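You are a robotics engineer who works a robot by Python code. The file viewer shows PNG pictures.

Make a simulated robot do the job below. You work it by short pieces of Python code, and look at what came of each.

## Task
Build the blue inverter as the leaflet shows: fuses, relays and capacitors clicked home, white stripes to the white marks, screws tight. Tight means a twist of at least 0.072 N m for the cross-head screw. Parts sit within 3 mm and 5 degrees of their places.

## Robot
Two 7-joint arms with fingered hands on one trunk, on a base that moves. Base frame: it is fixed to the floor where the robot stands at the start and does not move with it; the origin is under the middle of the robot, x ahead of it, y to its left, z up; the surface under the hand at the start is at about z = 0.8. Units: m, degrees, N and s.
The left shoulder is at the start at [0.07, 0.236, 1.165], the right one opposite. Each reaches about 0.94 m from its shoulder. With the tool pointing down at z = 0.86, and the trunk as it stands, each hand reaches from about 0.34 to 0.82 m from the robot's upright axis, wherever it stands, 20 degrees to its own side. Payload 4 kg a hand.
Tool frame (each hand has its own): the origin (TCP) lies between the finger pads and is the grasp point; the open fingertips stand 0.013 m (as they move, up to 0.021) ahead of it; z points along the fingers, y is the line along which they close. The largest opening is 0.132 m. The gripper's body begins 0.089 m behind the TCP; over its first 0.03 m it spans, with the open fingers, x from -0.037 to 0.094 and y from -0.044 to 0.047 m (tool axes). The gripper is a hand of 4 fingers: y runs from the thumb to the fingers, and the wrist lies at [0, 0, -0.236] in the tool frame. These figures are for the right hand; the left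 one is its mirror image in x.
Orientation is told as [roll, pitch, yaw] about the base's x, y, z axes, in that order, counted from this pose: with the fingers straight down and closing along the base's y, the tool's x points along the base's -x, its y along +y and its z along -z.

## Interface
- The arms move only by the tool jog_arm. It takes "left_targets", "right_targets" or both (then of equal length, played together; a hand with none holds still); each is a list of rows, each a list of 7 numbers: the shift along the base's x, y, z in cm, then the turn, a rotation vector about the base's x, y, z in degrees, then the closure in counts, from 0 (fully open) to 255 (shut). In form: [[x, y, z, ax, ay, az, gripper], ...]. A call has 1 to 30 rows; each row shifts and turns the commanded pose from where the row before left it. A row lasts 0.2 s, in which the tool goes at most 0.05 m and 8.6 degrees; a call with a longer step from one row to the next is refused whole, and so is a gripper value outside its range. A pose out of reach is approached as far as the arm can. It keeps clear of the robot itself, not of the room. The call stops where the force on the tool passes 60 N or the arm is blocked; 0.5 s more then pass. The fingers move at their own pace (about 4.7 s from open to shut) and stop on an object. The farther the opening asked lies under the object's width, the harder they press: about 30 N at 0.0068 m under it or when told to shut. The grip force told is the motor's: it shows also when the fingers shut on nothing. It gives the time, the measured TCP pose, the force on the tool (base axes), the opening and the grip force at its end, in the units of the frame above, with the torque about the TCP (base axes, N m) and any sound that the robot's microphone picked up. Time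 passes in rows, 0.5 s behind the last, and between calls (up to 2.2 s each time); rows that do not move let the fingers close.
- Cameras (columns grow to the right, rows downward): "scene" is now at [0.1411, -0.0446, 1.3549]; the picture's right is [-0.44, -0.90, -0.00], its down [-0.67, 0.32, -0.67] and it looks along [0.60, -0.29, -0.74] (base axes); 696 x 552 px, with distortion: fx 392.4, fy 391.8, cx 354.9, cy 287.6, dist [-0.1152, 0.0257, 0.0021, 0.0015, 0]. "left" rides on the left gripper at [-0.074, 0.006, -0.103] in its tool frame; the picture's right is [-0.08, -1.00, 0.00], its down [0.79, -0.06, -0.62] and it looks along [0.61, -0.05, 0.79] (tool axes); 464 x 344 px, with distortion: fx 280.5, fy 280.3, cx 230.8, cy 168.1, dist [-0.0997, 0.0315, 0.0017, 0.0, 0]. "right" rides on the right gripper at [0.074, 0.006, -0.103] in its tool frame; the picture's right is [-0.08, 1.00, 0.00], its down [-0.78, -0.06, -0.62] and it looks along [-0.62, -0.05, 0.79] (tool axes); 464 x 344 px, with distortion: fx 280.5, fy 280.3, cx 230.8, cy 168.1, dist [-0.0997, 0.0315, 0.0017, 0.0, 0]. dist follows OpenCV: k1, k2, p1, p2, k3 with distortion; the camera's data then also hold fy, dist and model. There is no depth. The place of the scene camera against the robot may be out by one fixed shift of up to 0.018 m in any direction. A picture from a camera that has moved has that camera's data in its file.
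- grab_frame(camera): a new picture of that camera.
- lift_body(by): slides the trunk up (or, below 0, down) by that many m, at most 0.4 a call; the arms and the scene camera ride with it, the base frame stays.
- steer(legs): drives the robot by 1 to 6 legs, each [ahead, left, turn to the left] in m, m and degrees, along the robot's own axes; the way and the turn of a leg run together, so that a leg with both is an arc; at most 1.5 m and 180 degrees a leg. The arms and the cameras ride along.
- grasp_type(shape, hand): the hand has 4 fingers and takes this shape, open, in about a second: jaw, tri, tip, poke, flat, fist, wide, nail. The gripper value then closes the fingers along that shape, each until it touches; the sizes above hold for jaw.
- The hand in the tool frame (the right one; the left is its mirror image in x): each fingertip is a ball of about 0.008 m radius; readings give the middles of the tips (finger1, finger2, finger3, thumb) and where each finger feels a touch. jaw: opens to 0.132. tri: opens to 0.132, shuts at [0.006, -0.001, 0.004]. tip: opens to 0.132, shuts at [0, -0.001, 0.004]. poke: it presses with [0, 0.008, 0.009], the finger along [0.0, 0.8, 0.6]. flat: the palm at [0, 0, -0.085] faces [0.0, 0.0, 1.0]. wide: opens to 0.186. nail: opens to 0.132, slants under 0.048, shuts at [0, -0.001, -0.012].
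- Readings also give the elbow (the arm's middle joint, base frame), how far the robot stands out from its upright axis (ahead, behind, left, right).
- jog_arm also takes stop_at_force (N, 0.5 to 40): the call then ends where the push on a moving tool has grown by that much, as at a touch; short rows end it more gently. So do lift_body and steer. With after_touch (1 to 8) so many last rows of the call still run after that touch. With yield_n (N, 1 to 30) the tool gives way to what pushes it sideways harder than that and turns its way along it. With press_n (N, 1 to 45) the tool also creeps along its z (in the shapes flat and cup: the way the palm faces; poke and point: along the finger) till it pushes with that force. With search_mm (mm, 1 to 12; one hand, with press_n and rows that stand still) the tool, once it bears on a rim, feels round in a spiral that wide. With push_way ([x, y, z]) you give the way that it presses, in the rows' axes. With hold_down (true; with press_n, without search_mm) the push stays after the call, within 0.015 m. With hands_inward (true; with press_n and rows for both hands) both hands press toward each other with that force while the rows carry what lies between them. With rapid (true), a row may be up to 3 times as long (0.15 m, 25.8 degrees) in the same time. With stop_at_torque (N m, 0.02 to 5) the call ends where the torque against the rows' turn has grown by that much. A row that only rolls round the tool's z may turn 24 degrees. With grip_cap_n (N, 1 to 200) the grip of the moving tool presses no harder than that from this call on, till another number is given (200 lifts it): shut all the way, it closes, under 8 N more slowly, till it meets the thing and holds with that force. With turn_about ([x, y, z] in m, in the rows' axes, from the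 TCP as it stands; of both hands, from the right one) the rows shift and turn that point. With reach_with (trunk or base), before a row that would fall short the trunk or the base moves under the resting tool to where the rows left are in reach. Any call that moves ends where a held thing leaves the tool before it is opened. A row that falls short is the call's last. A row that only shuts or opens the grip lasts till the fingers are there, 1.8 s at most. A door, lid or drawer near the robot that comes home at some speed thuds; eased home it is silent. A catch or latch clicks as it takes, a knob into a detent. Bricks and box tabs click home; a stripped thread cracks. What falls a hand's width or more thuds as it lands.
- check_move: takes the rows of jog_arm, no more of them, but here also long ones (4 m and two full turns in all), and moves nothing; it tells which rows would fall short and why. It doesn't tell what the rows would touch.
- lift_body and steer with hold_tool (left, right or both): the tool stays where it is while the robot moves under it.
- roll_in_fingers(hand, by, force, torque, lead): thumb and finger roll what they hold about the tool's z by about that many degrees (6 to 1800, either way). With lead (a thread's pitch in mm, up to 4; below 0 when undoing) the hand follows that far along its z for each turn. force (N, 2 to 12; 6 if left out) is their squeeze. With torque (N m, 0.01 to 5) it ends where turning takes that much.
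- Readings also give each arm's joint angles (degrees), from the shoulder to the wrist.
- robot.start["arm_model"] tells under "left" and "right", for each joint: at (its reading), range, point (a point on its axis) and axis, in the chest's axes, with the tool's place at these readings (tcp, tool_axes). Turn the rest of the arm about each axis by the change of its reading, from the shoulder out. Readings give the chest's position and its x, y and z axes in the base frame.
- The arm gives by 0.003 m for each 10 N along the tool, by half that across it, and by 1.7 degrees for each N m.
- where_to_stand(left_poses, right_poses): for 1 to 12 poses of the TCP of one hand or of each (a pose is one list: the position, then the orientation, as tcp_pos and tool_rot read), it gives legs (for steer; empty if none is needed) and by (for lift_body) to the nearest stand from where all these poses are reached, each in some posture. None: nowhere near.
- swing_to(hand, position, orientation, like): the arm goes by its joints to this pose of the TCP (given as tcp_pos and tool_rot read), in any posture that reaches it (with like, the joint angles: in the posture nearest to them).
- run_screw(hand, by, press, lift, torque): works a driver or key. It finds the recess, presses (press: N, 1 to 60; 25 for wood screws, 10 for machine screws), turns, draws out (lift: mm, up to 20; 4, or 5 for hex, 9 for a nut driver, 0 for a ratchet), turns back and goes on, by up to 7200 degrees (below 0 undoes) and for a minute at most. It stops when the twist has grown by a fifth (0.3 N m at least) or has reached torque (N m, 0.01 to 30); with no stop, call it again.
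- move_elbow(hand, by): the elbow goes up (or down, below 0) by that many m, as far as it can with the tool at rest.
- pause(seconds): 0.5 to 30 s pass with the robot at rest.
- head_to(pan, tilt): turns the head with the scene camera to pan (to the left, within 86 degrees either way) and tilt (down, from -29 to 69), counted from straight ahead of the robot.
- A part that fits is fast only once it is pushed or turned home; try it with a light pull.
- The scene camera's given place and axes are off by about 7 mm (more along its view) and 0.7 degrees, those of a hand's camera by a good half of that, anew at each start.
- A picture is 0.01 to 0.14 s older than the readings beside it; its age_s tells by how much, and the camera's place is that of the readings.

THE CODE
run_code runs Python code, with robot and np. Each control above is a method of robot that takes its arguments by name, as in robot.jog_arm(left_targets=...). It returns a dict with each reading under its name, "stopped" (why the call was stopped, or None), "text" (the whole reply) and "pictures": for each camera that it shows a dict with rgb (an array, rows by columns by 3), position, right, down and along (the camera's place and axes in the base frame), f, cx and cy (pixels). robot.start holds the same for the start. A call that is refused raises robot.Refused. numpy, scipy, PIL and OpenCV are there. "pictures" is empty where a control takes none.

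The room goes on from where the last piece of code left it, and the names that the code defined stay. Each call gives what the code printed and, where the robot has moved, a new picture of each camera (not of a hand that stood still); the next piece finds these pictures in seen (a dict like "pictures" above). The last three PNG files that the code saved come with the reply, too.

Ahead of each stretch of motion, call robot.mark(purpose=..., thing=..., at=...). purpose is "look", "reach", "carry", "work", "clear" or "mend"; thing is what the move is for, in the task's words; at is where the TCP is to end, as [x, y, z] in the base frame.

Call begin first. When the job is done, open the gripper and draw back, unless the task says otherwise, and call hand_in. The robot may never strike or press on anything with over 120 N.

Request:
begin()

```text
The code runs in /workdir/runs/start0.
time: 0.0
left_tcp_pos: [0.4826, -0.0512, 1.1351]
left_tool_rot: [0.2, 0.1, 0.0]
left_force: [-0.1, 0.0, 1.3]
left_ft_torque: [-0.02, -0.01, 0.0]
left_opening: 0.1318
left_grip_force: 0.2
left_shape: jaw
left_fingertips: [[-0.0228, 0.0741, 0.0055], [0.0004, 0.0743, 0.006], [0.0223, 0.0736, 0.0055], [0.0002, -0.0757, 0.0041]]
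left_joint angles: [138.5, -1.9, -107.7, 78.3, -83.7, 51.1, -104.9]
left_elbow: [0.3096, 0.1943, 1.4136]
right_tcp_pos: [0.44, -0.4044, 1.0983]
right_tool_rot: [0.0, 0.1, -0.1]
right_force: [0.0, -0.3, 0.0]
right_ft_torque: [0.01, 0.0, 0.0]
right_opening: 0.1318
right_grip_force: 0.1
right_shape: jaw
right_fingertips: [[0.0236, 0.0746, 0.0051], [-0.0005, 0.0737, 0.0055], [-0.0229, 0.0744, 0.0055], [0.0009, -0.075, 0.0042]]
right_joint angles: [-9.5, 137.6, 18.7, 108.4, -75.4, 45.1, 36.9]
right_elbow: [0.1422, -0.4627, 1.4196]
trunk travel left (down, up): [-0.644, 0.296]
robot x, y, heading: [-0.0006, 0.0026, 0.3]
stands out: [0.583, 0.288, 0.296, 0.548]
chest position: [0.0032, -0.0023, 1.1651]
chest axes: [[1.0, 0.0, -0.0029], [0.0, 1.0, 0.0016], [0.0029, -0.0016, 1.0]]
head pan, tilt: [-25.9, 47.5]
at 0 s; pictures: scene, right, left
```

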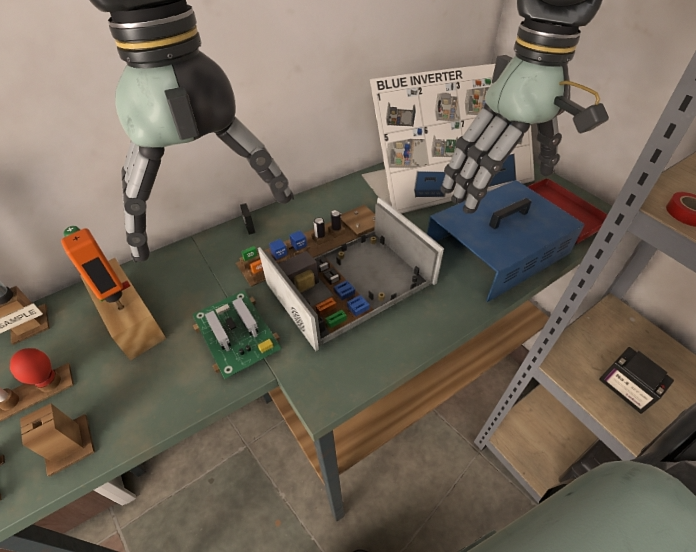

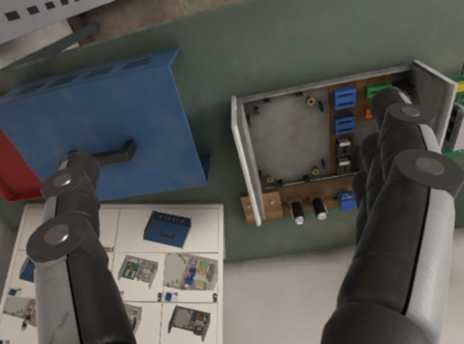

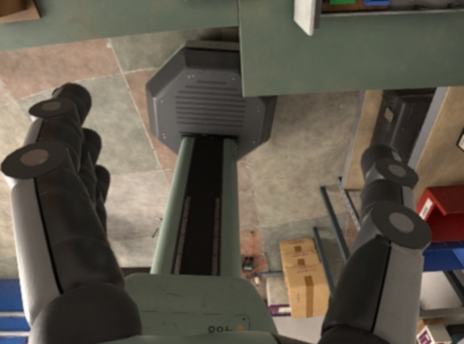

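```python
import numpy as np, cv2, os, json
from PIL import Image
print(robot.start.keys())
print(json.dumps(robot.start['arm_model'],default=str))
for k,v in robot.start['pictures'].items():
    print(k,{a:(b if a!='rgb' else b.shape) for a,b in v.items()})
def save(p,name,box=None,s=3):
    im=Image.fromarray(p['rgb'] if isinstance(p,dict) else p)
    if box: im=im.crop(box)
    im=im.resize((int(im.width*s),int(im.height*s)),Image.LANCZOS)
    im.save(name)
P=robot.start['pictures']
save(P['scene'],'a.png',(350,50,560,230),5)
save(P['scene'],'b.png',(180,180,460,390),4)
save(P['right'],'c.png',None,3)
print([m for m in dir(robot) if not m.startswith('_')])
```

```text
dict_keys(['stopped', 'text', 'time', 'left_tcp_pos', 'left_tool_rot', 'left_force', 'left_ft_torque', 'left_opening', 'left_grip_force', 'left_shape', 'left_fingertips', 'left_joint angles', 'left_elbow', 'right_tcp_pos', 'right_tool_rot', 'right_force', 'right_ft_torque', 'right_opening', 'right_grip_force', 'right_shape', 'right_fingertips', 'right_joint angles', 'right_elbow', 'trunk travel left (down, up)', 'robot x, y, heading', 'stands out', 'chest position', 'chest axes', 'head pan, tilt', 'pictures', 'arm_model'])
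{"left": {"at": [138.54, -1.87, -107.74, 78.28, -83.67, 51.11, -104.86], "range": [[-66.0, 170.0], [-23.0, 147.0], [-147.0, 147.0], [2.0, 144.0], [-84.0, 84.0], [-115.0, 115.0], [-172.0, 172.0]], "point": [[0.0666, 0.1642, 0.0002], [0.0666, 0.2374, 0.0001], [0.1353, 0.2342, 0.0783], [0.3022, 0.1967, 0.254], [0.4159, -0.0613, 0.2601], [0.4751, -0.0457, 0.211], [0.4754, -0.0458, 0.156]], "axis": [[0.0, -1.0, 0.0016], [-0.7514, 0.0011, 0.6599], [-0.6595, 0.0313, -0.751], [0.7222, 0.3036, -0.6215], [-0.6034, -0.1627, -0.7806], [-0.2565, 0.9665, -0.0032], [-0.0044, 0.0021, 1.0]], "slides": [false, false, false, false, false, false, false], "tcp": [0.4762, -0.0462, -0.0253], "tool_axes": [[-1.0, 0.0, -0.0044], [0.0, 1.0, -0.0021], [0.0044, -0.0021, -1.0]]}, "right": {"at": [-9.47, 137.61, 18.67, 108.45, -75.41, 45.08, 36.87], "range": [[-66.0, 170.0], [-23.0, 147.0], [-147.0, 147.0], [2.0, 144.0], [-84.0, 84.0], [-115.0, 115.0], [-172.0, 172.0]], "point": [[0.0666, -0.1603, 0.0007], [0.0666, -0.2336, 0.0009], [0.079, -0.3037, 0.0769], [0.1385, -0.4599, 0.2563], [0.3988, -0.3551, 0.2297], [0.4324, -0.3997, 0.1746], [0.4327, -0.3998, 0.1196]], "axis": [[0.0, -1.0, 0.0016], [-0.9869, 0.0003, 0.1616], [0.1193, -0.673, 0.73], [-0.2127, 0.7008, 0.6809], [0.42, -0.5636, 0.7113], [0.8002, 0.5997, 0.0027], [0.0049, -0.0021, -1.0]], "slides": [false, false, false, false, false, false, false], "tcp": [0.4336, -0.4002, -0.0618], "tool_axes": [[-1.0, 0.0004, -0.0049], [0.0004, 1.0, -0.0021], [0.0049, -0.0021, -1.0]]}}
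scene {'position': array([ 0.1411, -0.0446,  1.3549]), 'right': array([-4.376e-01, -8.992e-01, -2.000e-04]), 'down': array([-0.6653,  0.3239, -0.6726]), 'along': array([ 0.6049, -0.2942, -0.74  ]), 'f': 392.4, 'cx': 354.9, 'cy': 287.6, 'fy': 391.8, 'dist': array([-0.1152,  0.0257,  0.0021,  0.0015,  0.    ]), 'model': 'radial', 'age_s': 0.048, 'rgb': (552, 696, 3)}
right {'position': array([ 0.3639, -0.3989,  1.201 ]), 'right': array([0.0783, 0.997 , 0.0024]), 'down': array([ 0.7848, -0.0631,  0.6165]), 'along': array([ 0.6148, -0.0463, -0.7873]), 'f': 280.5, 'cx': 230.8, 'cy': 168.1, 'fy': 280.3, 'dist': array([-0.0997,  0.0315,  0.0017,  0.    ,  0.    ]), 'model': 'radial', 'age_s': 0.031, 'rgb': (344, 464, 3)}
left {'position': array([ 0.5574, -0.0437,  1.2374]), 'right': array([ 7.68e-02, -9.97e-01, -4.00e-04]), 'down': array([-0.7842, -0.0607,  0.6176]), 'along': array([-0.6158, -0.0471, -0.7865]), 'f': 280.5, 'cx': 230.8, 'cy': 168.1, 'fy': 280.3, 'dist': array([-0.0997,  0.0315,  0.0017,  0.    ,  0.    ]), 'model': 'radial', 'age_s': 0.027, 'rgb': (344, 464, 3)}
['Refused', 'start']
at 0 s; pictures: a.png, b.png, c.png
```

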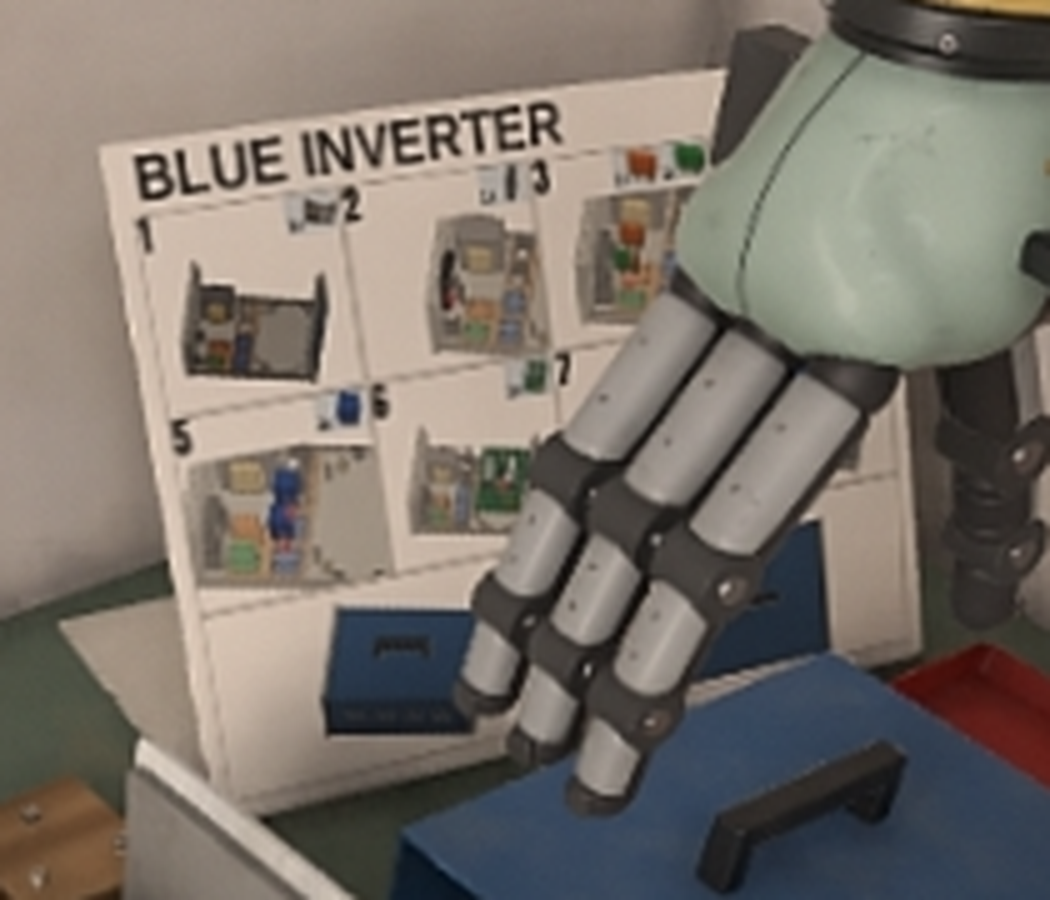

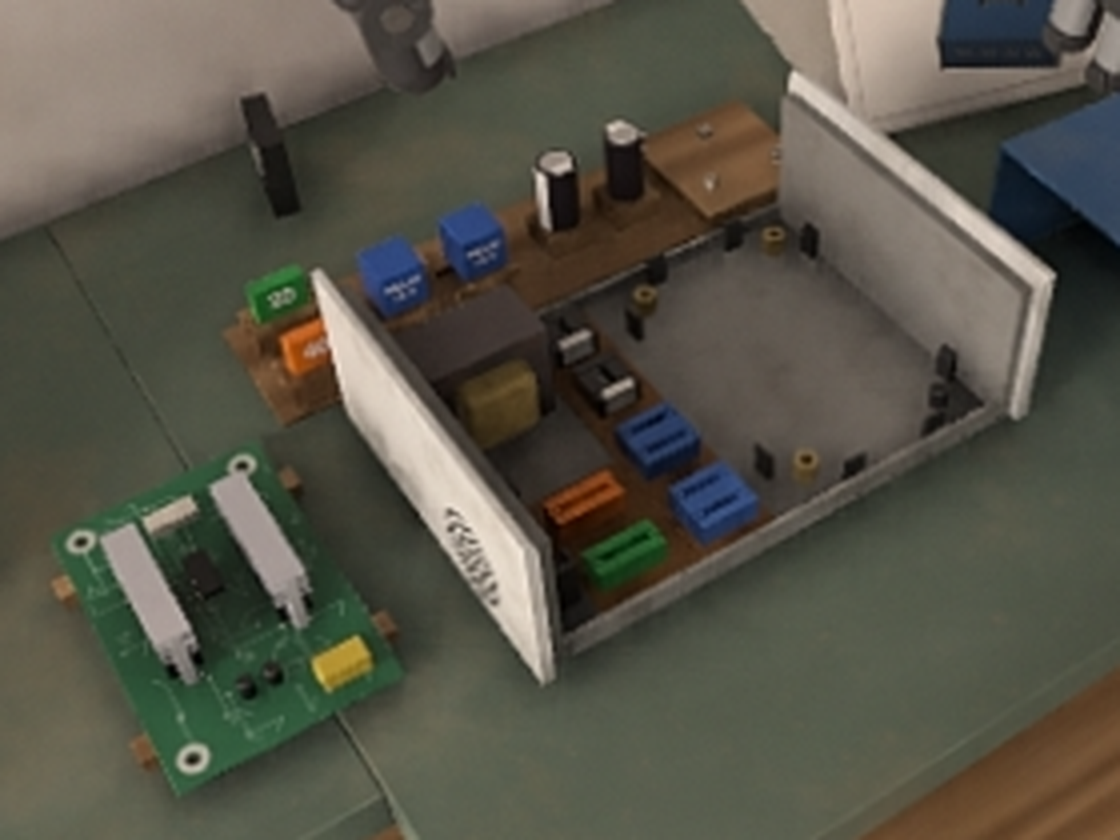

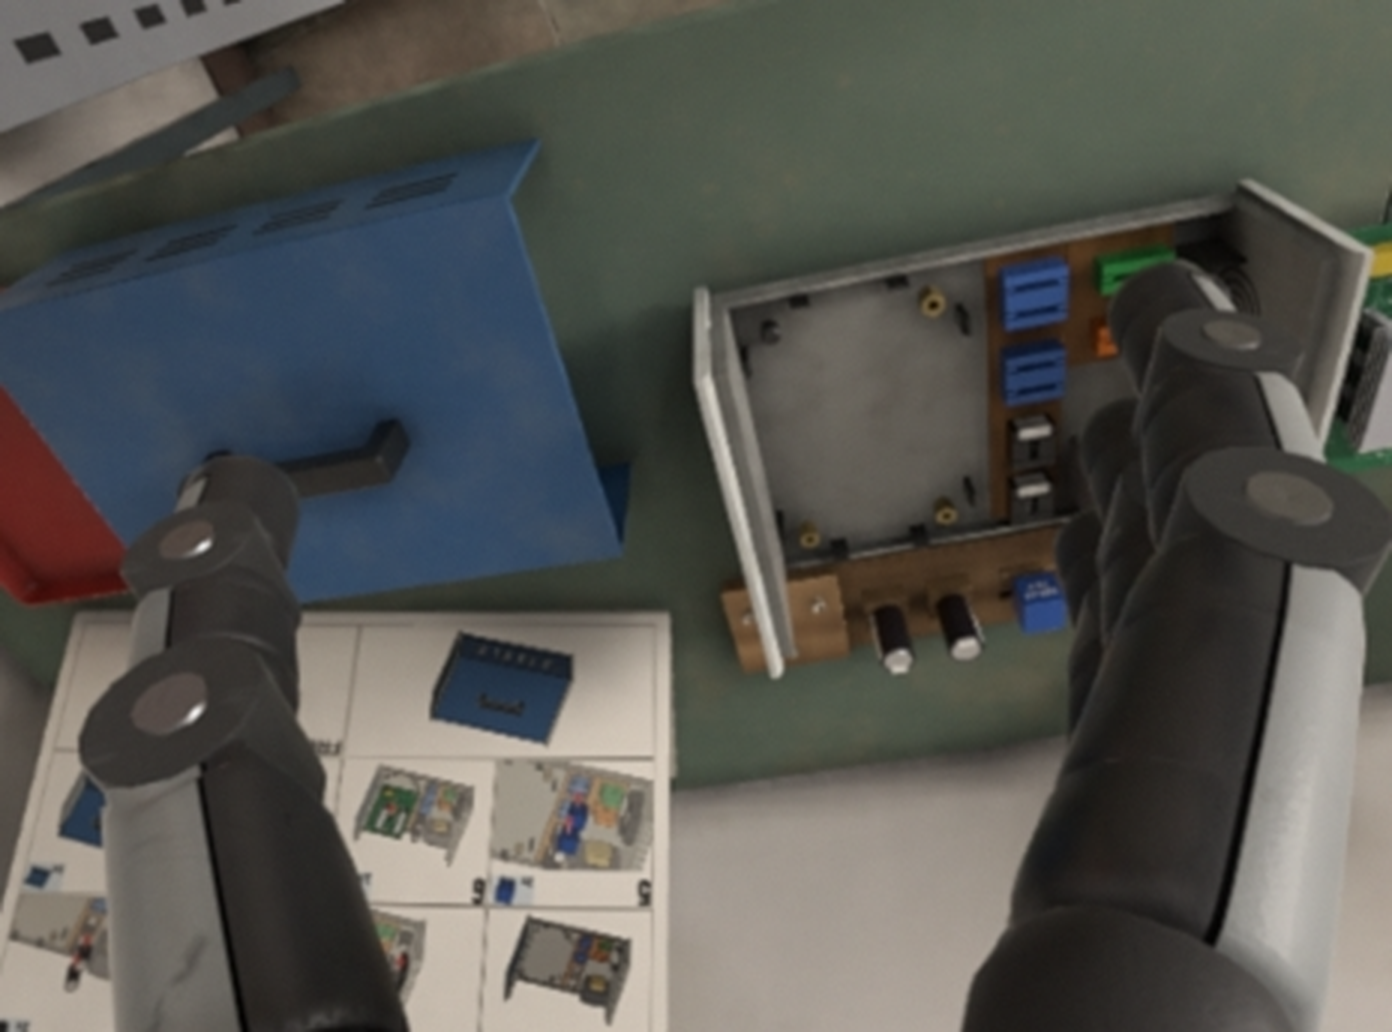

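```python
from scipy.spatial.transform import Rotation as Rot
from scipy.optimize import least_squares
np.set_printoptions(precision=4,suppress=True,linewidth=160)
def Kof(p): return np.array([[p['f'],0,p['cx']],[0,p['fy'],p['cy']],[0,0,1.]])
def Rc(p):
    M=np.array([p['right'],p['down'],p['along']]).T
    u,s,vt=np.linalg.svd(M); return u@vt
def ray(p,uv):
    n=cv2.undistortPointsIter(np.array([[uv]],float),Kof(p),np.array(p['dist'],float),None,None,(3,50,1e-9))[0,0]
    d=Rc(p)@np.array([n[0],n[1],1.]); return np.array(p['position'],float),d/np.linalg.norm(d)
def onz(p,uv,z):
    o,d=ray(p,uv); return o+d*(z-o[2])/d[2]
def proj(p,X):
    X=np.atleast_2d(np.array(X,float)); Xc=(X-p['position'])@Rc(p)
    uv,_=cv2.projectPoints(Xc,np.zeros(3),np.zeros(3),Kof(p),np.array(p['dist'],float)); return uv[:,0].squeeze()
def tri(*obs):
    A=np.zeros((3,3));b=np.zeros(3)
    for p,uv in obs:
        o,d=ray(p,uv); M=np.eye(3)-np.outer(d,d); A+=M;b+=M@o
    X=np.linalg.solve(A,b)
    return X,[np.round(proj(p,X)-uv,1) for p,uv in obs]
S=P['scene'];Rr=P['right']
def b(x,y): return (180+x/4-.5,180+y/4-.5)
def c(x,y): return (x/3-.5,y/3-.5)
for n,s,r in [('post1',b(805,460),c(932,300)),('post2',b(644,295),c(946,513)),('post3',b(773,236),c(809,537)),('cap1',b(555,160),c(965,648)),('cap2',b(622,130),c(898,660)),('walltop near',b(1052,272),c(703,380)),('walltop far',b(795,75),c(778,672))]:
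    print(n,tri((S,s),(Rr,r)))
for n,uv in [('leaf bl',(395,213)),('leaf br',(534,181)),('table corner',(313,435)),('board',(235,338)),('driver stand',(135,350)),('fan',(251,233))]:
    print(n,onz(S,uv,0.8))
print(tri((S,(395,213)),(Rr,c(668,612))))
print(tri((S,(350+180/5,50+437/5)),(Rr,c(645,890))))
save(S,'a.png',(0,200,200,500),4)
```

```text
post1 (array([ 0.5454, -0.294 ,  0.8157]), [array([0.1, 0.1]), array([0.1, 0.2])])
post2 (array([ 0.6804, -0.2739,  0.816 ]), [array([-0.3, -0.5]), array([-0.2, -0.6])])
post3 (array([ 0.6937, -0.3547,  0.8145]), [array([-0.2, -0.4]), array([-0.1, -0.6])])
cap1 (array([ 0.7616, -0.2611,  0.8497]), [array([-0.2, -0.5]), array([-0.1, -0.6])])
cap2 (array([ 0.7683, -0.3023,  0.8506]), [array([-0.1, -0.4]), array([-0.1, -0.4])])
walltop near (array([ 0.5367, -0.4082,  0.8946]), [array([-0.2, -0.3]), array([-0.2, -0.4])])
walltop far (array([ 0.7233, -0.3799,  0.8915]), [array([-0.3, -0.9]), array([-0.2, -1.2])])
leaf bl [ 0.7653 -0.452   0.8   ]
leaf br [ 0.7319 -0.8601  0.8   ]
table corner [ 0.3628 -0.085   0.8   ]
board [ 0.5796 -0.0268  0.8   ]
driver stand [0.6307 0.1411 0.8   ]
fan [ 0.8433 -0.1297  0.8   ]
(array([ 0.7567, -0.446 ,  0.8085]), [array([-0.1, -0.3]), array([-0.1, -0.3])])
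(array([ 0.8504, -0.466 ,  0.9493]), [array([-0. , -0.8]), array([ 0.1, -1. ])])
at 0 s; pictures: a.png
```

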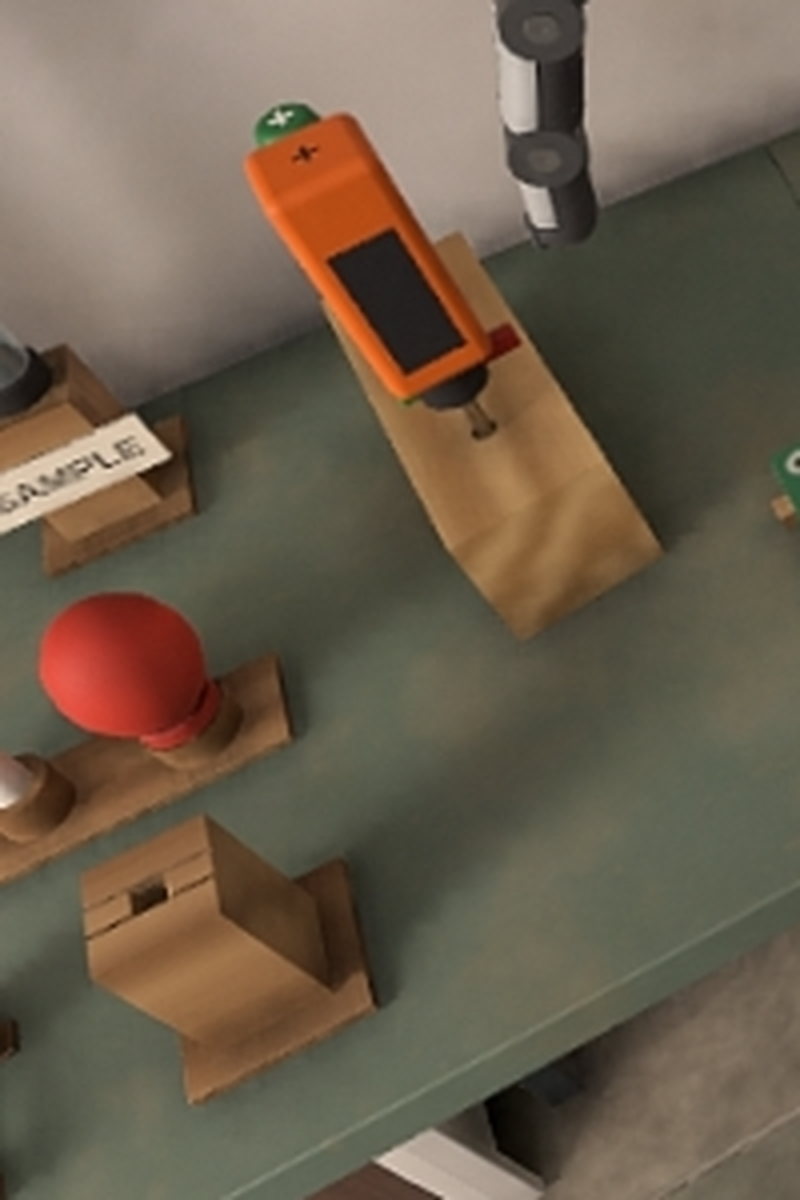

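```python
L=P['left']
print('shelf post foot',onz(S,(481,446),0))
for z in (0.8,1.0,1.2,1.3):
    X=onz(S,(481,446),0);X[2]=z;print(z,proj(S,X))
print('table leg foot',onz(S,(338,520),0))
print('base front',onz(L,(210,42),0.15),onz(L,(210,42),0.25),onz(L,(210,42),0.0))
print('table corner',tri((S,(313,435)),(L,(244,96))))
print('wall',onz(S,(192,236),0.8),onz(S,(340,180),0.8),onz(S,(40,300),0.8))
def Rtool(rpy): return Rot.from_euler('xyz',rpy,degrees=True).as_matrix()@np.diag([-1,1,-1.])
def rpy_of(R): return Rot.from_matrix(R@np.diag([-1,1,-1.])).as_euler('xyz',degrees=True)
print(robot.check_move(right_targets=[[24,-20,-7,0,-18,0,0]])['text'])
print(robot.where_to_stand(right_poses=[[0.84,-0.13,0.84,0,0,10],[0.55,-0.2,0.84,0,0,10],[0.77,-0.38,0.95,0,0,10]])['text'])
print(robot.where_to_stand(left_poses=[[0.84,-0.13,0.84,0,0,10],[0.55,-0.2,0.84,0,0,10],[0.77,-0.38,0.95,0,0,10]])['text'])
save(S,'a.png',None,2)
```

```text
shelf post foot [ 0.386  -0.6514  0.    ]
0.8 [580.195  294.9438]
1.0 [630.2944 212.4632]
1.2 [703.9499  86.2327]
1.3 [764.1619 -10.2499]
table leg foot [ 0.3937 -0.108   0.    ]
base front [0.2927 0.0136 0.15  ] [0.317  0.0083 0.25  ] [0.2561 0.0215 0.    ]
table corner (array([ 0.3655, -0.0831,  0.793 ]), [array([-1.5,  0.8]), array([1.4, 0.1])])
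wall [ 0.8946 -0.0064  0.8   ] [ 0.9499 -0.3952  0.8   ] [0.8429 0.3178 0.8   ]
every row is in reach
right fingertips at the last pose, as now bent (base frame): [[0.659, -0.529, 1.018], [0.68, -0.529, 1.025], [0.702, -0.529, 1.032], [0.68, -0.678, 1.026]]
legs: [[0.075, 0.0, 0.0], [0.0, 0.0, 30.0]]
by: 0.0
legs: [[0.075, -0.15, 0.0], [0.0, 0.0, -60.0]]
by: 0.0
at 0 s; pictures: scene, a.png
```

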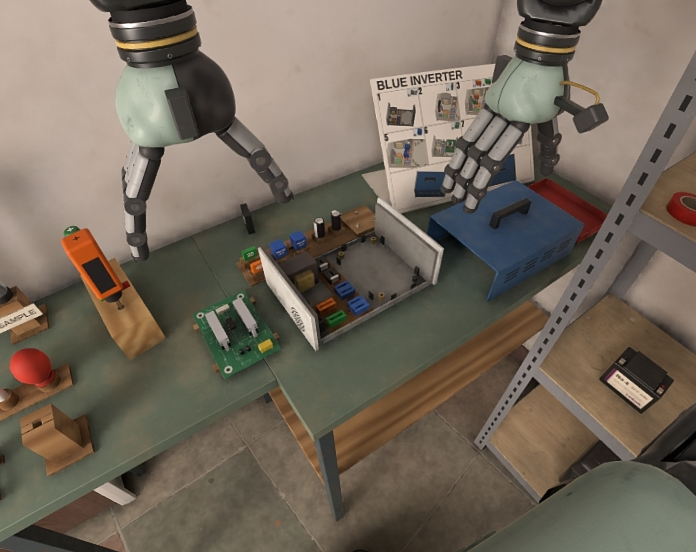

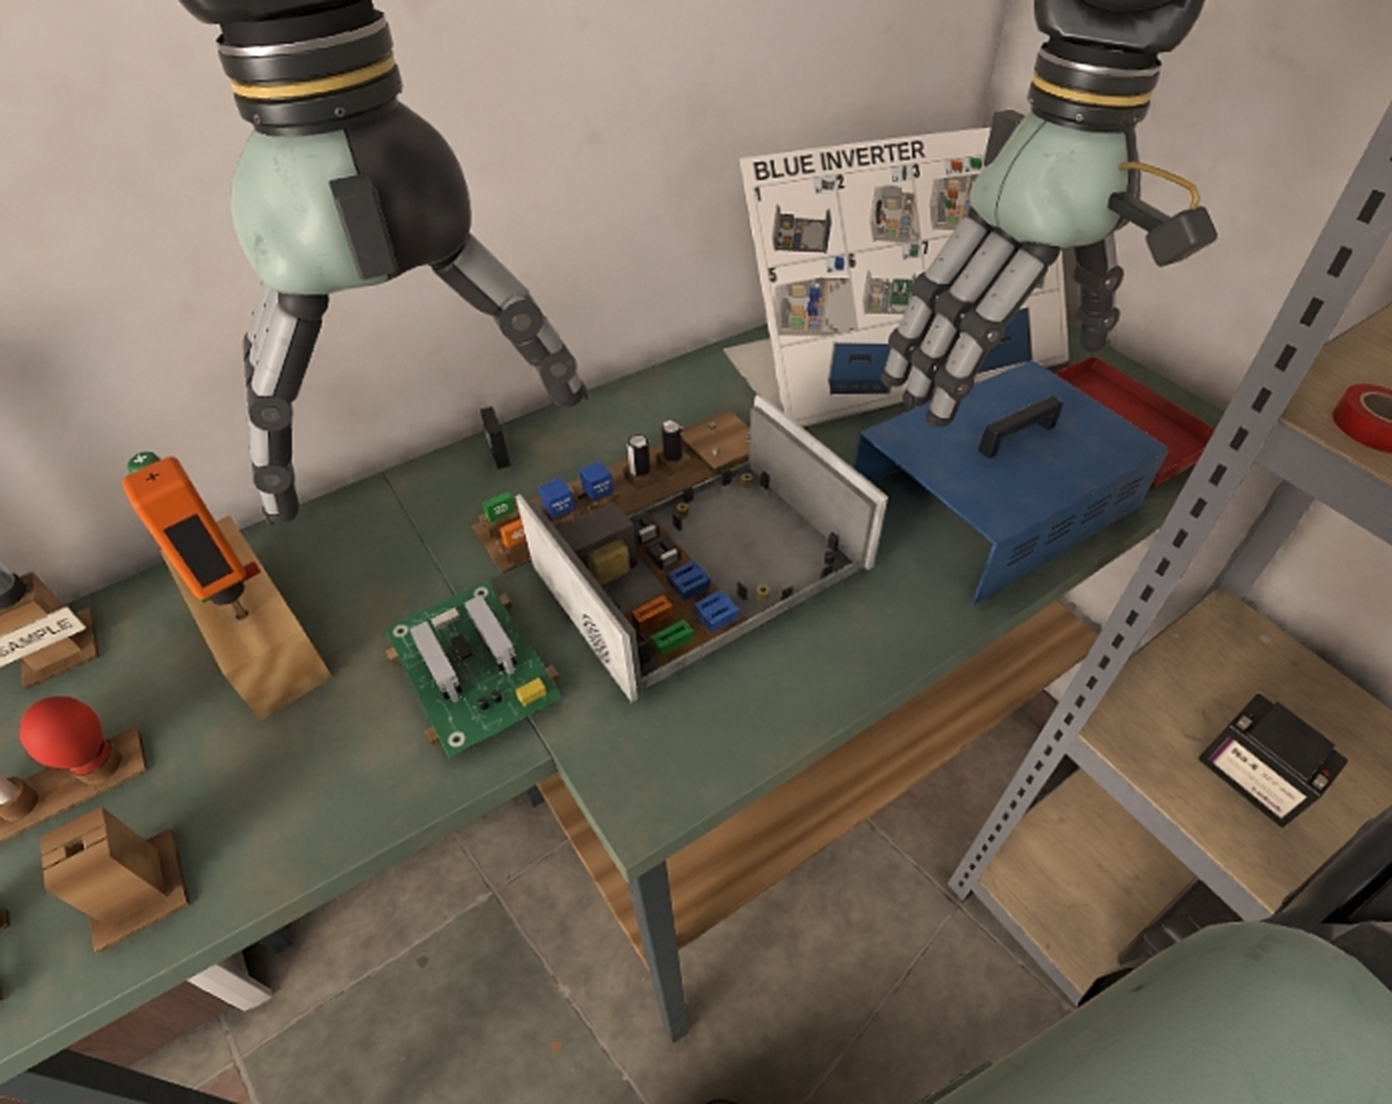

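```python
bl=onz(Rr,c(668,612),0.807);br=onz(Rr,c(75,612),0.807)
print(bl,br,onz(S,(534,180),0.807))
# number '5' and '6'
p5=tri((S,(350+182/5-.5,50+437/5-.5)),(Rr,c(645,890)));print(p5)
p6=tri((S,(350+381/5-.5,50+402/5-.5)),(Rr,c(479,890)));print(p6)
u=(br-bl)/np.linalg.norm(br-bl); v=p5[0]-bl; v-=u*(v@u); v/=np.linalg.norm(v); n=np.cross(u,v)
print(u,v,n)
def onplane(p,uv,X0,n):
    o,d=ray(p,uv); return o+d*((X0-o)@n)/(d@n)
tl=onplane(S,(370,79),bl,n);print(tl,(tl-bl)@u,(tl-bl)@v,np.linalg.norm(br-bl))
LF=dict(o=bl,u=u,v=v,n=n)
def rectify(p,o,u,v,ur,vr,ppm,interp=cv2.INTER_CUBIC):
    us=np.arange(ur[0],ur[1],1/ppm);vs=np.arange(vr[1],vr[0],-1/ppm)
    U,V=np.meshgrid(us,vs);X=o+U[...,None]*u+V[...,None]*v
    Xc=(X-p['position'])@Rc(p);x=Xc[...,0]/Xc[...,2];y=Xc[...,1]/Xc[...,2];r2=x*x+y*y
    k1,k2,p1,p2,k3=p['dist'];k=1+k1*r2+k2*r2*r2
    xd=x*k+2*p1*x*y+p2*(r2+2*x*x);yd=y*k+p1*(r2+2*y*y)+2*p2*x*y
    return cv2.remap(p['rgb'],(xd*p['f']+p['cx']).astype('f'),(yd*p['fy']+p['cy']).astype('f'),interp)
Image.fromarray(rectify(Rr,bl,u,v,(-.01,.39),(-.01,.3),3500)).save('a.png')
```

```text
[ 0.7591 -0.4461  0.807 ] [ 0.7299 -0.8584  0.807 ] [ 0.7281 -0.8534  0.807 ]
(array([ 0.8511, -0.4661,  0.9496]), [array([-0. , -0.6]), array([ 0.1, -0.7])])
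(array([ 0.8447, -0.5674,  0.9494]), [array([-0. , -0.7]), array([ 0.2, -0.9])])
[-0.0707 -0.9975  0.    ] [ 0.5456 -0.0387  0.8372] [-0.8351  0.0592  0.547 ]
[ 0.9202 -0.4594  1.0544] 0.0018647226352498587 0.29555407707193126 0.413259063613433
at 0 s; pictures: a.png
```

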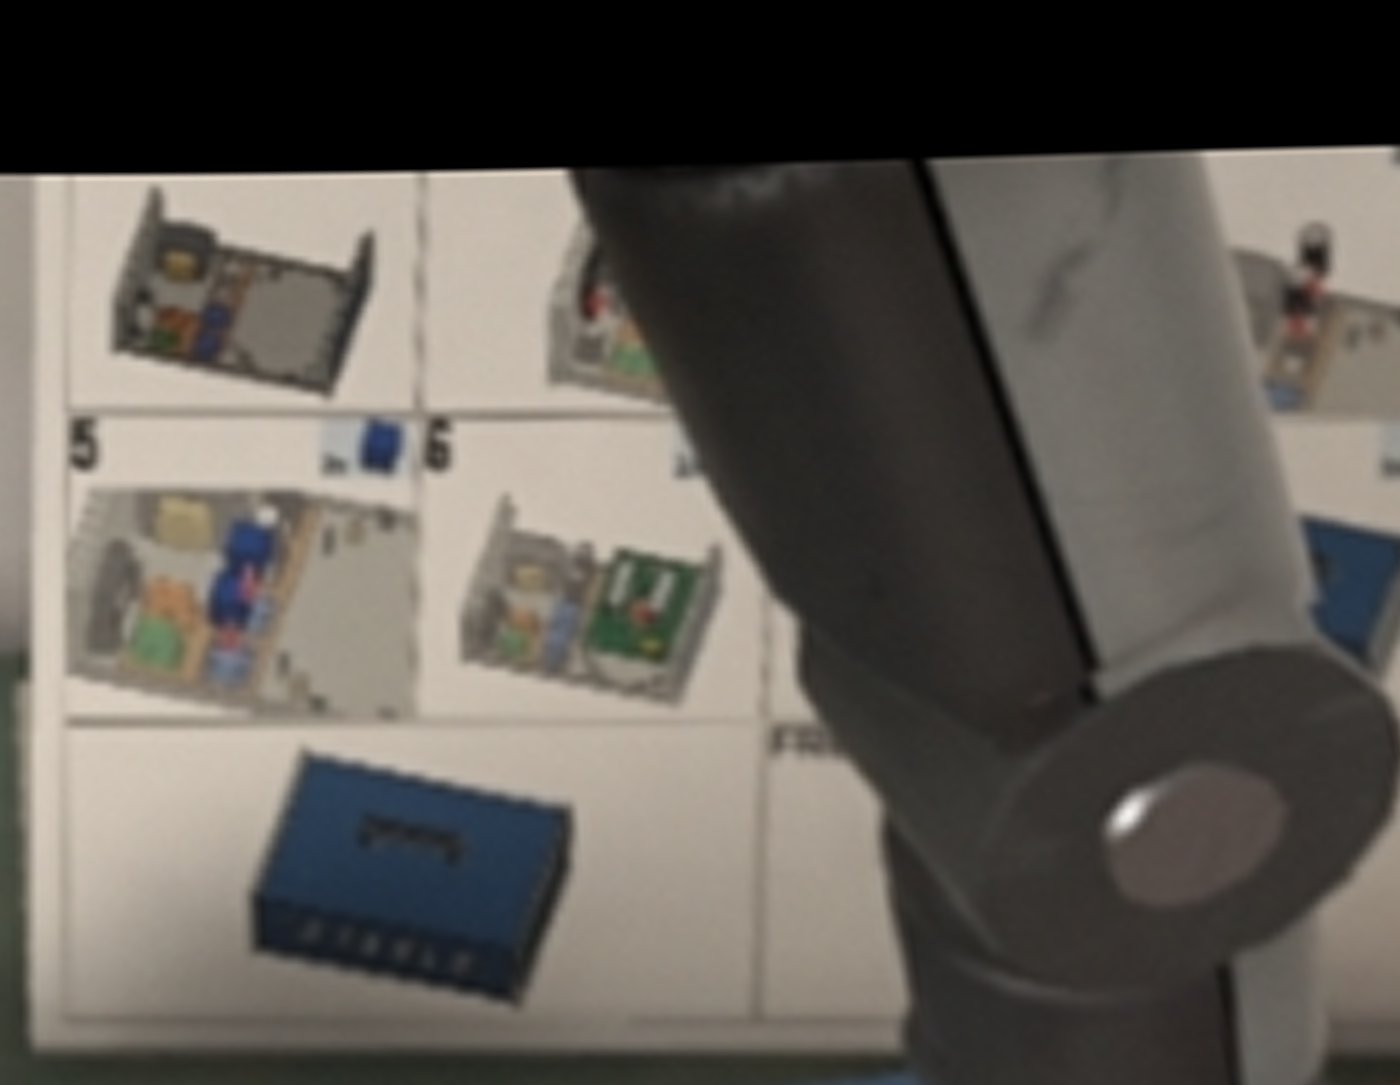

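```python
AM=robot.start['arm_model']
def fk(hand,q,cp,cR):
    m=AM[hand];pts=[np.array(p) for p in m['point']];ax=[np.array(a)/np.linalg.norm(a) for a in m['axis']]
    R=np.eye(3);t=np.zeros(3);out=[]
    for i in range(7):
        out.append(cp+cR@(R@pts[i]+t))
        Ri=Rot.from_rotvec(ax[i]*np.radians(q[i]-m['at'][i])).as_matrix()
        t=R@(pts[i]-Ri@pts[i])+t;R=R@Ri
    return cp+cR@(R@np.array(m['tcp'])+t), cR@R@np.array(m['tool_axes']).T, out
def ik(hand,pos,Rt,cp,cR,q0):
    lo,hi=np.array(AM[hand]['range']).T
    def f(q):
        p,R,_=fk(hand,q,cp,cR)
        return np.r_[(p-pos)*1000,Rot.from_matrix(R@Rt.T).as_rotvec()*300,(q-q0)*0.005]
    r=least_squares(f,np.clip(q0,lo+1,hi-1),bounds=(lo,hi))
    return r.x,np.linalg.norm(r.fun[:6])
q0=np.array(AM['right']['at'])
for hd,bx in [(30,0.03),(22,0.05)]:
    cp=np.array([bx,0,1.165]);cR=Rot.from_euler('z',hd,degrees=True).as_matrix()
    print(hd)
    for n,pos,rpy in [('fan',(0.84,-0.13,0.84),(0,0,100)),('fan0',(0.84,-0.13,0.84),(0,0,0)),('fanslot',(0.55,-0.165,0.85),(0,0,98)),('fuse',(0.54,-0.2,0.84),(0,0,8)),('fuse90',(0.54,-0.2,0.84),(0,0,98)),('cap',(0.76,-0.3,0.84),(0,0,-82)),('board',(0.58,-0.03,0.84),(0,0,0)),('drv',(0.6,0.14,1.08),(0,0,0)),('scr',(0.77,-0.38,1.05),(0,0,0)),('scr1',(0.545,-0.294,1.02),(0,0,0)),('lid',(0.62,-0.6,0.93),(0,0,98)),('lid-',(0.62,-0.6,0.93),(0,0,-82)),('leaf',(0.76,-0.66,1.0),(0,-18,-4))]:
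        q,e=ik('right',np.array(pos),Rtool(rpy),cp,cR,q0);print(n,q.round(0),round(e,1),fk('right',q,cp,cR)[2][3].round(2))
print(onz(L,(147,85),0.2),onz(L,(277,110),0.2),onz(L,(186,42),0.2))
for z in (0.84,0.86,0.88): 
    X=onz(S,(120.5,307),z);print(X,[proj(S,[X[0],X[1],h]).round() for h in (0.98,1.02,1.06)])
```

```text
30
fan [-66. 147.  13.  58. -37.  47. -35.] 7.0 [ 0.54 -0.19  1.26]
fan0 [-66. 147.  13.  58. -37.  47.  65.] 7.0 [ 0.54 -0.19  1.26]
fanslot [-23. 121.   3. 129. -55.   9. -19.] 0.0 [ 0.44 -0.38  1.32]
fuse [-13. 112.  -5. 129. -62.   5.  64.] 0.0 [ 0.42 -0.42  1.28]
fuse90 [-14. 118.  -9. 130. -54.   6. -25.] 0.0 [ 0.42 -0.4   1.31]
cap [-53. 118.  22.  72. -63.  26. 118.] 0.0 [ 0.49 -0.35  1.25]
board [-50. 137.  30. 117. -51.  13.  94.] 0.0 [ 0.51 -0.25  1.32]
drv [-51. 147.  70.  94. -84.  31.  89.] 39.4 [ 0.5  -0.19  1.35]
scr [-33. 137. -13.  58. -62.  61.  23.] 0.0 [ 0.46 -0.3   1.36]
scr1 [ 22. 131. -23. 123. -71.  34.  52.] 0.0 [ 0.29 -0.43  1.38]
lid [ -9. 127. -62.  74. -22.  52. -69.] 0.0 [ 0.39 -0.4   1.35]
lid- [ 13. 113. -46.  61. -73.  35.  76.] 0.0 [ 0.37 -0.46  1.28]
leaf [-30. 112. -31.  29. -34.  63.  19.] 0.0 [ 0.44 -0.41  1.26]
22
fan [-66. 147.  29.  66. -48.  35. -41.] 36.7 [ 0.53 -0.25  1.26]
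fan0 [-66. 147.  29.  66. -48.  35.  59.] 36.8 [ 0.53 -0.25  1.26]
fanslot [-36. 132.  16. 128. -48.  10. -15.] 0.0 [ 0.45 -0.36  1.34]
fuse [-34. 122.  15. 129. -56.   6.  69.] 0.0 [ 0.43 -0.41  1.31]
fuse90 [-32. 126.  10. 129. -51.   7. -20.] 0.0 [ 0.43 -0.4   1.33]
cap [-60. 128.  30.  73. -61.  27. 122.] 0.0 [ 0.49 -0.36  1.25]
board [-55. 147.  38. 115. -50.  14.  95.] 0.0 [ 0.51 -0.25  1.32]
drv [-59. 147.  83.  99. -84.  26.  91.] 78.0 [ 0.51 -0.24  1.32]
scr [-39. 143.  -3.  60. -61.  61.  27.] 0.0 [ 0.46 -0.31  1.36]
scr1 [ 10. 123.  -3. 123. -77.  32.  55.] 0.0 [ 0.31 -0.46  1.36]
lid [-17. 130. -46.  77. -27.  50. -69.] 0.0 [ 0.38 -0.42  1.36]
lid- [ -3. 110. -21.  63. -78.  28.  77.] 0.0 [ 0.35 -0.49  1.27]
leaf [-37. 119. -17.  37. -38.  58.  18.] 0.0 [ 0.43 -0.43  1.28]
[0.1287 0.2491 0.2   ] [ 0.0599 -0.2702  0.2   ] [0.2991 0.0957 0.2   ]
[0.7028 0.1444 0.84  ] [array([ 82., 248.]), array([ 69., 228.]), array([ 55., 206.])]
[0.681 0.137 0.86 ] [array([ 87., 256.]), array([ 73., 235.]), array([ 59., 213.])]
[0.6592 0.1297 0.88  ] [array([ 92., 263.]), array([ 78., 243.]), array([ 64., 220.])]
at 0 s; pictures: none, as the robot has not moved
```

```python
for hd,bx in [(36,0.04),(42,0.04)]:
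    cR=Rot.from_euler('z',hd,degrees=True).as_matrix()
    print(hd)
    for n,pos,rpy,dz in [('fan',(0.84,-0.13,0.84),(0,0,100),0),('fanup',(0.84,-0.13,0.98),(0,0,100),0),('fanslot',(0.55,-0.165,0.85),(0,0,98),0),('fuse',(0.53,-0.2,0.84),(0,0,8),0),('relay',(0.53,-0.25,0.83),(0,0,8),0),('cap',(0.76,-0.3,0.84),(0,0,-82),0),('board',(0.58,-0.03,0.84),(0,0,0),0),('drv',(0.68,0.14,1.08),(0,0,0),0.15),('drv',(0.68,0.14,1.0),(0,0,0),0.15),('drv',(0.68,0.14,1.08),(0,0,0),0.),('scr',(0.77,-0.38,1.05),(0,0,0),0.15),('scr1',(0.545,-0.294,1.02),(0,0,0),0.15),('lid',(0.62,-0.6,0.93),(0,0,98),0.15),('leaf',(0.76,-0.66,1.0),(0,-18,-4),0)]:
        cp=np.array([bx,0,1.165+dz])
        q,e=ik('right',np.array(pos),Rtool(rpy),cp,cR,q0);print(n,q.round(0),round(e,1),fk('right',q,cp,cR)[2][3].round(2))
print(robot.where_to_stand(right_poses=[[0.84,-0.13,0.84,0,0,100],[0.84,-0.13,0.98,0,0,100],[0.53,-0.22,0.84,0,0,10],[0.77,-0.38,1.05,0,0,10],[0.68,0.14,1.08,0,0,0],[0.62,-0.6,0.93,0,0,98]])['text'])
```

```text
36
fan [-58. 142.   1.  67. -29.  45. -29.] 0.0 [ 0.56 -0.18  1.28]
fanup [-44. 147.  -5.  67. -37.  57. -34.] 0.0 [ 0.52 -0.17  1.35]
fanslot [ -5. 120. -19. 134. -52.   7. -20.] 0.0 [ 0.45 -0.37  1.33]
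fuse [  3. 123. -33. 137. -48.   4.  66.] 0.0 [ 0.42 -0.38  1.34]
relay [  6. 127. -46. 134. -39.   5.  56.] 0.0 [ 0.4  -0.39  1.36]
cap [-34. 106.  10.  77. -69.  19. 115.] 0.0 [ 0.49 -0.37  1.24]
board [-43. 129.  23. 124. -54.   9.  95.] 0.0 [ 0.53 -0.26  1.31]
drv [-64. 147.  59.  82. -77.  23.  82.] 0.0 [ 0.56 -0.12  1.43]
drv [-66. 147.  48.  87. -61.  21.  89.] 10.6 [ 0.56 -0.12  1.42]
drv [-48. 147.  57.  82. -84.  34.  78.] 26.2 [ 0.52 -0.14  1.36]
scr [-22. 115. -12.  69. -64.  34.  25.] 0.0 [ 0.48 -0.36  1.44]
scr1 [ 16. 132. -53. 130. -42.  14.  56.] 0.0 [ 0.36 -0.4   1.53]
lid [-13. 112. -77.  70.   1.  41. -56.] 0.0 [ 0.45 -0.4   1.41]
leaf [ -8. 109. -50.  28. -42.  63.   9.] 0.0 [ 0.46 -0.4   1.25]
42
fan [-51. 133.  -4.  72. -32.  42. -32.] 0.0 [ 0.57 -0.18  1.29]
fanup [-36. 141. -13.  72. -38.  54. -36.] 0.0 [ 0.53 -0.17  1.36]
fanslot [  4. 128. -37. 137. -43.   7. -21.] 0.0 [ 0.44 -0.33  1.37]
fuse [ 10. 130. -49. 139. -39.   4.  63.] 0.0 [ 0.42 -0.35  1.37]
relay [ 12. 132. -61. 135. -32.   5.  53.] 0.0 [ 0.41 -0.35  1.38]
cap [ -0. 105. -26.  80. -67.  19. 115.] 0.0 [ 0.49 -0.36  1.24]
board [-33. 119.  14. 127. -58.   7.  93.] 0.0 [ 0.54 -0.27  1.3 ]
drv [-49. 145.  35.  93. -60.  31.  92.] 0.0 [ 0.55 -0.11  1.49]
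drv [-59. 144.  35.  92. -54.  24.  94.] 0.0 [ 0.57 -0.09  1.45]
drv [-42. 147.  45.  81. -84.  40.  76.] 0.7 [ 0.52 -0.11  1.38]
scr [ -3. 115. -36.  71. -60.  35.  25.] 0.0 [ 0.48 -0.35  1.44]
scr1 [ 22. 137. -66. 131. -38.  14.  53.] 0.0 [ 0.36 -0.37  1.54]
lid [ -0. 110. -98.  68.  11.  42. -52.] 0.0 [ 0.47 -0.38  1.41]
leaf [ 13. 109. -77.  26. -36.  66.  12.] 0.0 [ 0.46 -0.39  1.25]
legs: [[0.075, 0.0, 0.0], [0.0, 0.0, 30.0]]
by: 0.0
at 0 s; pictures: scene
```

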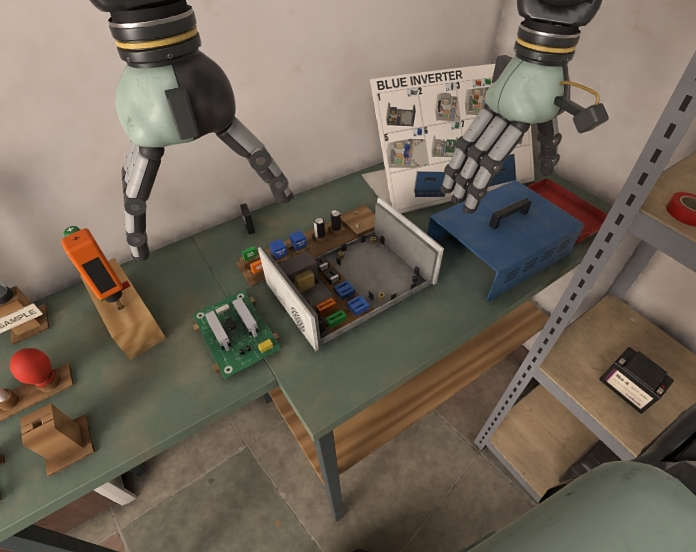

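```python
LOG=[];PICS={'S0':S,'R0':Rr}
def show(r,extra=()):
    global last
    last=r;LOG.append({k:v for k,v in r.items() if k!='pictures'})
    for l in r['text'].split('\n'):
        if l.startswith(('left_','chest','stands','trunk','head pan','robot x')) and not l.startswith(tuple(extra) or ('~',)): continue
        print(l)
    return r
robot.mark(purpose='reach',thing='stand from where all inverter parts are in reach',at=[0.44,-0.404,1.098])
r=show(robot.steer(legs=[[0.03,-0.01,38]],hold_tool='right'),('robot x','left_tcp','chest'))
r=show(robot.head_to(pan=-61,tilt=44),('head',))
```

```text
time: 4.2
left_tcp_pos: [0.4797, 0.151, 1.1364]
right_tcp_pos: [0.4413, -0.4012, 1.0988]
right_tool_rot: [0.2, 0.0, 0.3]
right_force: [0.0, -0.5, 0.2]
right_ft_torque: [0.01, 0.01, 0.01]
right_opening: 0.1318
right_grip_force: 0.0
right_shape: jaw
right_fingertips: [[0.0236, 0.0746, 0.0051], [-0.0005, 0.0737, 0.0055], [-0.0229, 0.0744, 0.0055], [0.0009, -0.075, 0.0042]]
right_joint angles: [37.4, 141.7, -28.0, 121.6, -84.5, 43.8, 28.5]
right_elbow: [0.1468, -0.4508, 1.3931]
robot x, y, heading: [0.021, -0.0047, 24.4]
chest position: [0.0231, -0.0036, 1.1647]
chest axes: [[0.9113, 0.4118, -0.002], [-0.4117, 0.9113, 0.0017], [0.0026, -0.0007, 1.0]]
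cut short: leg 1
time: 5.6
right_tcp_pos: [0.4414, -0.4014, 1.0986]
right_tool_rot: [0.3, 0.0, 0.3]
right_force: [0.6, 0.0, -0.4]
right_ft_torque: [0.02, -0.01, -0.01]
right_opening: 0.1318
right_grip_force: 0.1
right_shape: jaw
right_fingertips: [[0.0236, 0.0746, 0.0051], [-0.0005, 0.0737, 0.0055], [-0.0229, 0.0744, 0.0055], [0.0009, -0.075, 0.0042]]
right_joint angles: [37.4, 141.7, -27.9, 121.6, -84.4, 43.8, 28.5]
right_elbow: [0.1493, -0.4513, 1.3899]
head pan, tilt: [-60.9, 43.9]
at 6 s; pictures: scene, left
```

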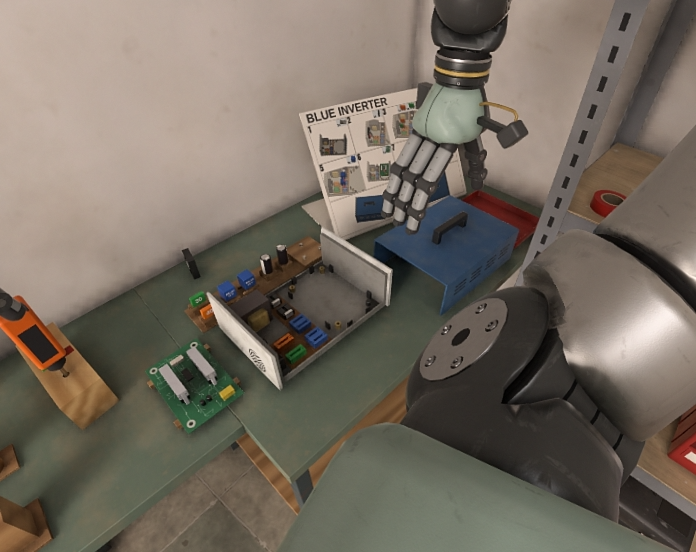

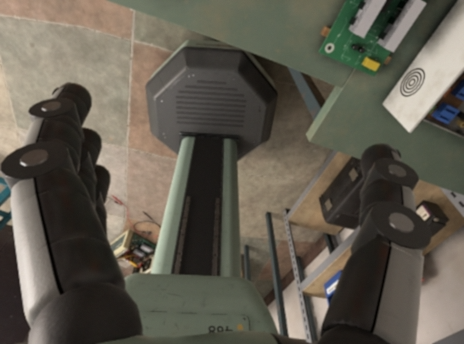

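```python
PICS['S1']=seen['scene'];PICS['L1']=seen['left']
from scipy.spatial.transform import Slerp
GRIP={'right':0,'left':0}
def pose(hand='right',r=None):
    r=r or last
    return np.array(r[hand+'_tcp_pos'],float),Rtool(r[hand+'_tool_rot'])
def plan(wps,hand='right',v=0.04,w=8.0,grip=None,rnd=0.03,ease=True,start=None):
    """wps: list of (pos, R or None). Rounded, eased path -> rows"""
    p,R=start or pose(hand);Ps=[p];Rs=[R]
    for a,Rb in wps:
        Ps.append(np.array(a,float));Rs.append(Rs[-1] if Rb is None else (Rtool(Rb) if np.shape(Rb)==(3,) else Rb))
    T=[0]
    for i in range(1,len(Ps)):
        T.append(T[-1]+max(np.linalg.norm(Ps[i]-Ps[i-1])/v,np.degrees(Rot.from_matrix(Rs[i]@Rs[i-1].T).magnitude())/w,1e-3))
    T=np.array(T);Ps=np.array(Ps);sl=Slerp(T,Rot.from_matrix(np.array(Rs)))
    n=int(np.ceil(T[-1]));wt=np.ones(max(n,1))
    if ease and T[-1]>1.0: wt=np.r_[0.45,np.ones(n-1),0.6,0.25] if n>2 else np.r_[0.6,np.ones(n-1),0.45]
    ts=np.r_[0,np.cumsum(wt)]/wt.sum()*T[-1];ts[-1]=T[-1]
    def at(t):
        h=min(rnd/v,t,T[-1]-t);tt=t+np.linspace(-h,h,9)
        return np.array([np.interp(tt,T,Ps[:,k]).mean() for k in range(3)])
    g=GRIP[hand] if grip is None else grip
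    rows=[]
    for a,b_ in zip(ts[:-1],ts[1:]):
        d=(at(b_)-at(a))*100;rv=np.degrees((sl(b_)*sl(a).inv()).as_rotvec())
        rows.append([float(x) for x in (*d,*rv,g)])
    return rows
def jog(rows,hand='right',quiet=False,**kw):
    global last
    GRIP[hand]=rows[-1][6]
    r=robot.jog_arm(**{hand+'_targets':rows},**kw)
    if quiet:
        last=r;LOG.append({k:v for k,v in r.items() if k!='pictures'})
        print('t',r['time'],r[hand+'_tcp_pos'],r[hand+'_tool_rot'],'F',r[hand+'_force'],'open',r[hand+'_opening'],r['stopped'])
        return r
    return show(r,('left_',) if hand=='left' else ())
def go(wps,hand='right',v=0.04,w=8.0,grip=None,rnd=0.03,quiet=False,**kw):
    return jog(plan(wps,hand,v,w,grip,rnd),hand,quiet,**kw)
CAM=np.array([0.074,0.006,-0.103]);CAX=np.array([-0.615,-0.048,0.787])
def lookpose(target,dist,rpy):
    R=Rtool(rpy);return np.array(target)-dist*(R@CAX)-R@CAM,R
tips=np.array([[0.023,0.074,0.005],[-0.023,0.074,0.005],[0,-0.076,0.004]])
LP=[]
for uu,rpy,d in [(0.30,(0,-20,-14),0.225),(0.125,(0,-18,-2),0.2)]:
    tg=LF['o']+uu*LF['u']+0.18*LF['v'];p,R=lookpose(tg,d,rpy);LP.append((p,R))
    print(p,((p+tips@R.T)-LF['o'])@LF['n'])
rows=plan([LP[0]]);print(len(rows));print(robot.check_move(right_targets=rows)['text'])
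cp=np.array(last['chest position']);cR=np.array(last['chest axes']).T
q,e=ik('right',*LP[0],cp,cR,np.array(last['right_joint angles']));print(q,e,np.array(fk('right',q,cp,cR)[2]))
```

```text
[ 0.754  -0.7269  1.0053] [0.0949 0.0679 0.1039]
[ 0.7852 -0.572   0.9943] [0.0859 0.0571 0.0678]
14
right hand would fall short: row 13, 14 (row 13: the arm is stretched; short by 0.004 m and 0.0 degrees; no clear posture reaches the last pose from here; it does with the base 0.0 m ahead and -0.1 to the left; it does with the tool turned by [-7.0, -29.0, 0.0] degrees about the base axes; with reach_with the robot looks for a place from which the rows are in reach)
right fingertips at the last pose, as now bent (base frame): [[0.751, -0.65, 0.994], [0.772, -0.655, 1.002], [0.793, -0.66, 1.009], [0.736, -0.8, 1.003]]
[-60.9079 110.9224 -16.6297  10.1981  -0.0374  72.0049  57.0332] 8.574616962396266 [[ 0.1498 -0.1226  1.1649]
 [ 0.18   -0.1894  1.165 ]
 [ 0.2496 -0.2647  1.1831]
 [ 0.4203 -0.4404  1.1949]
 [ 0.6131 -0.6437  1.2256]
 [ 0.6682 -0.6995  1.2256]
 [ 0.6871 -0.7047  1.1742]]
at 6 s; pictures: scene
```

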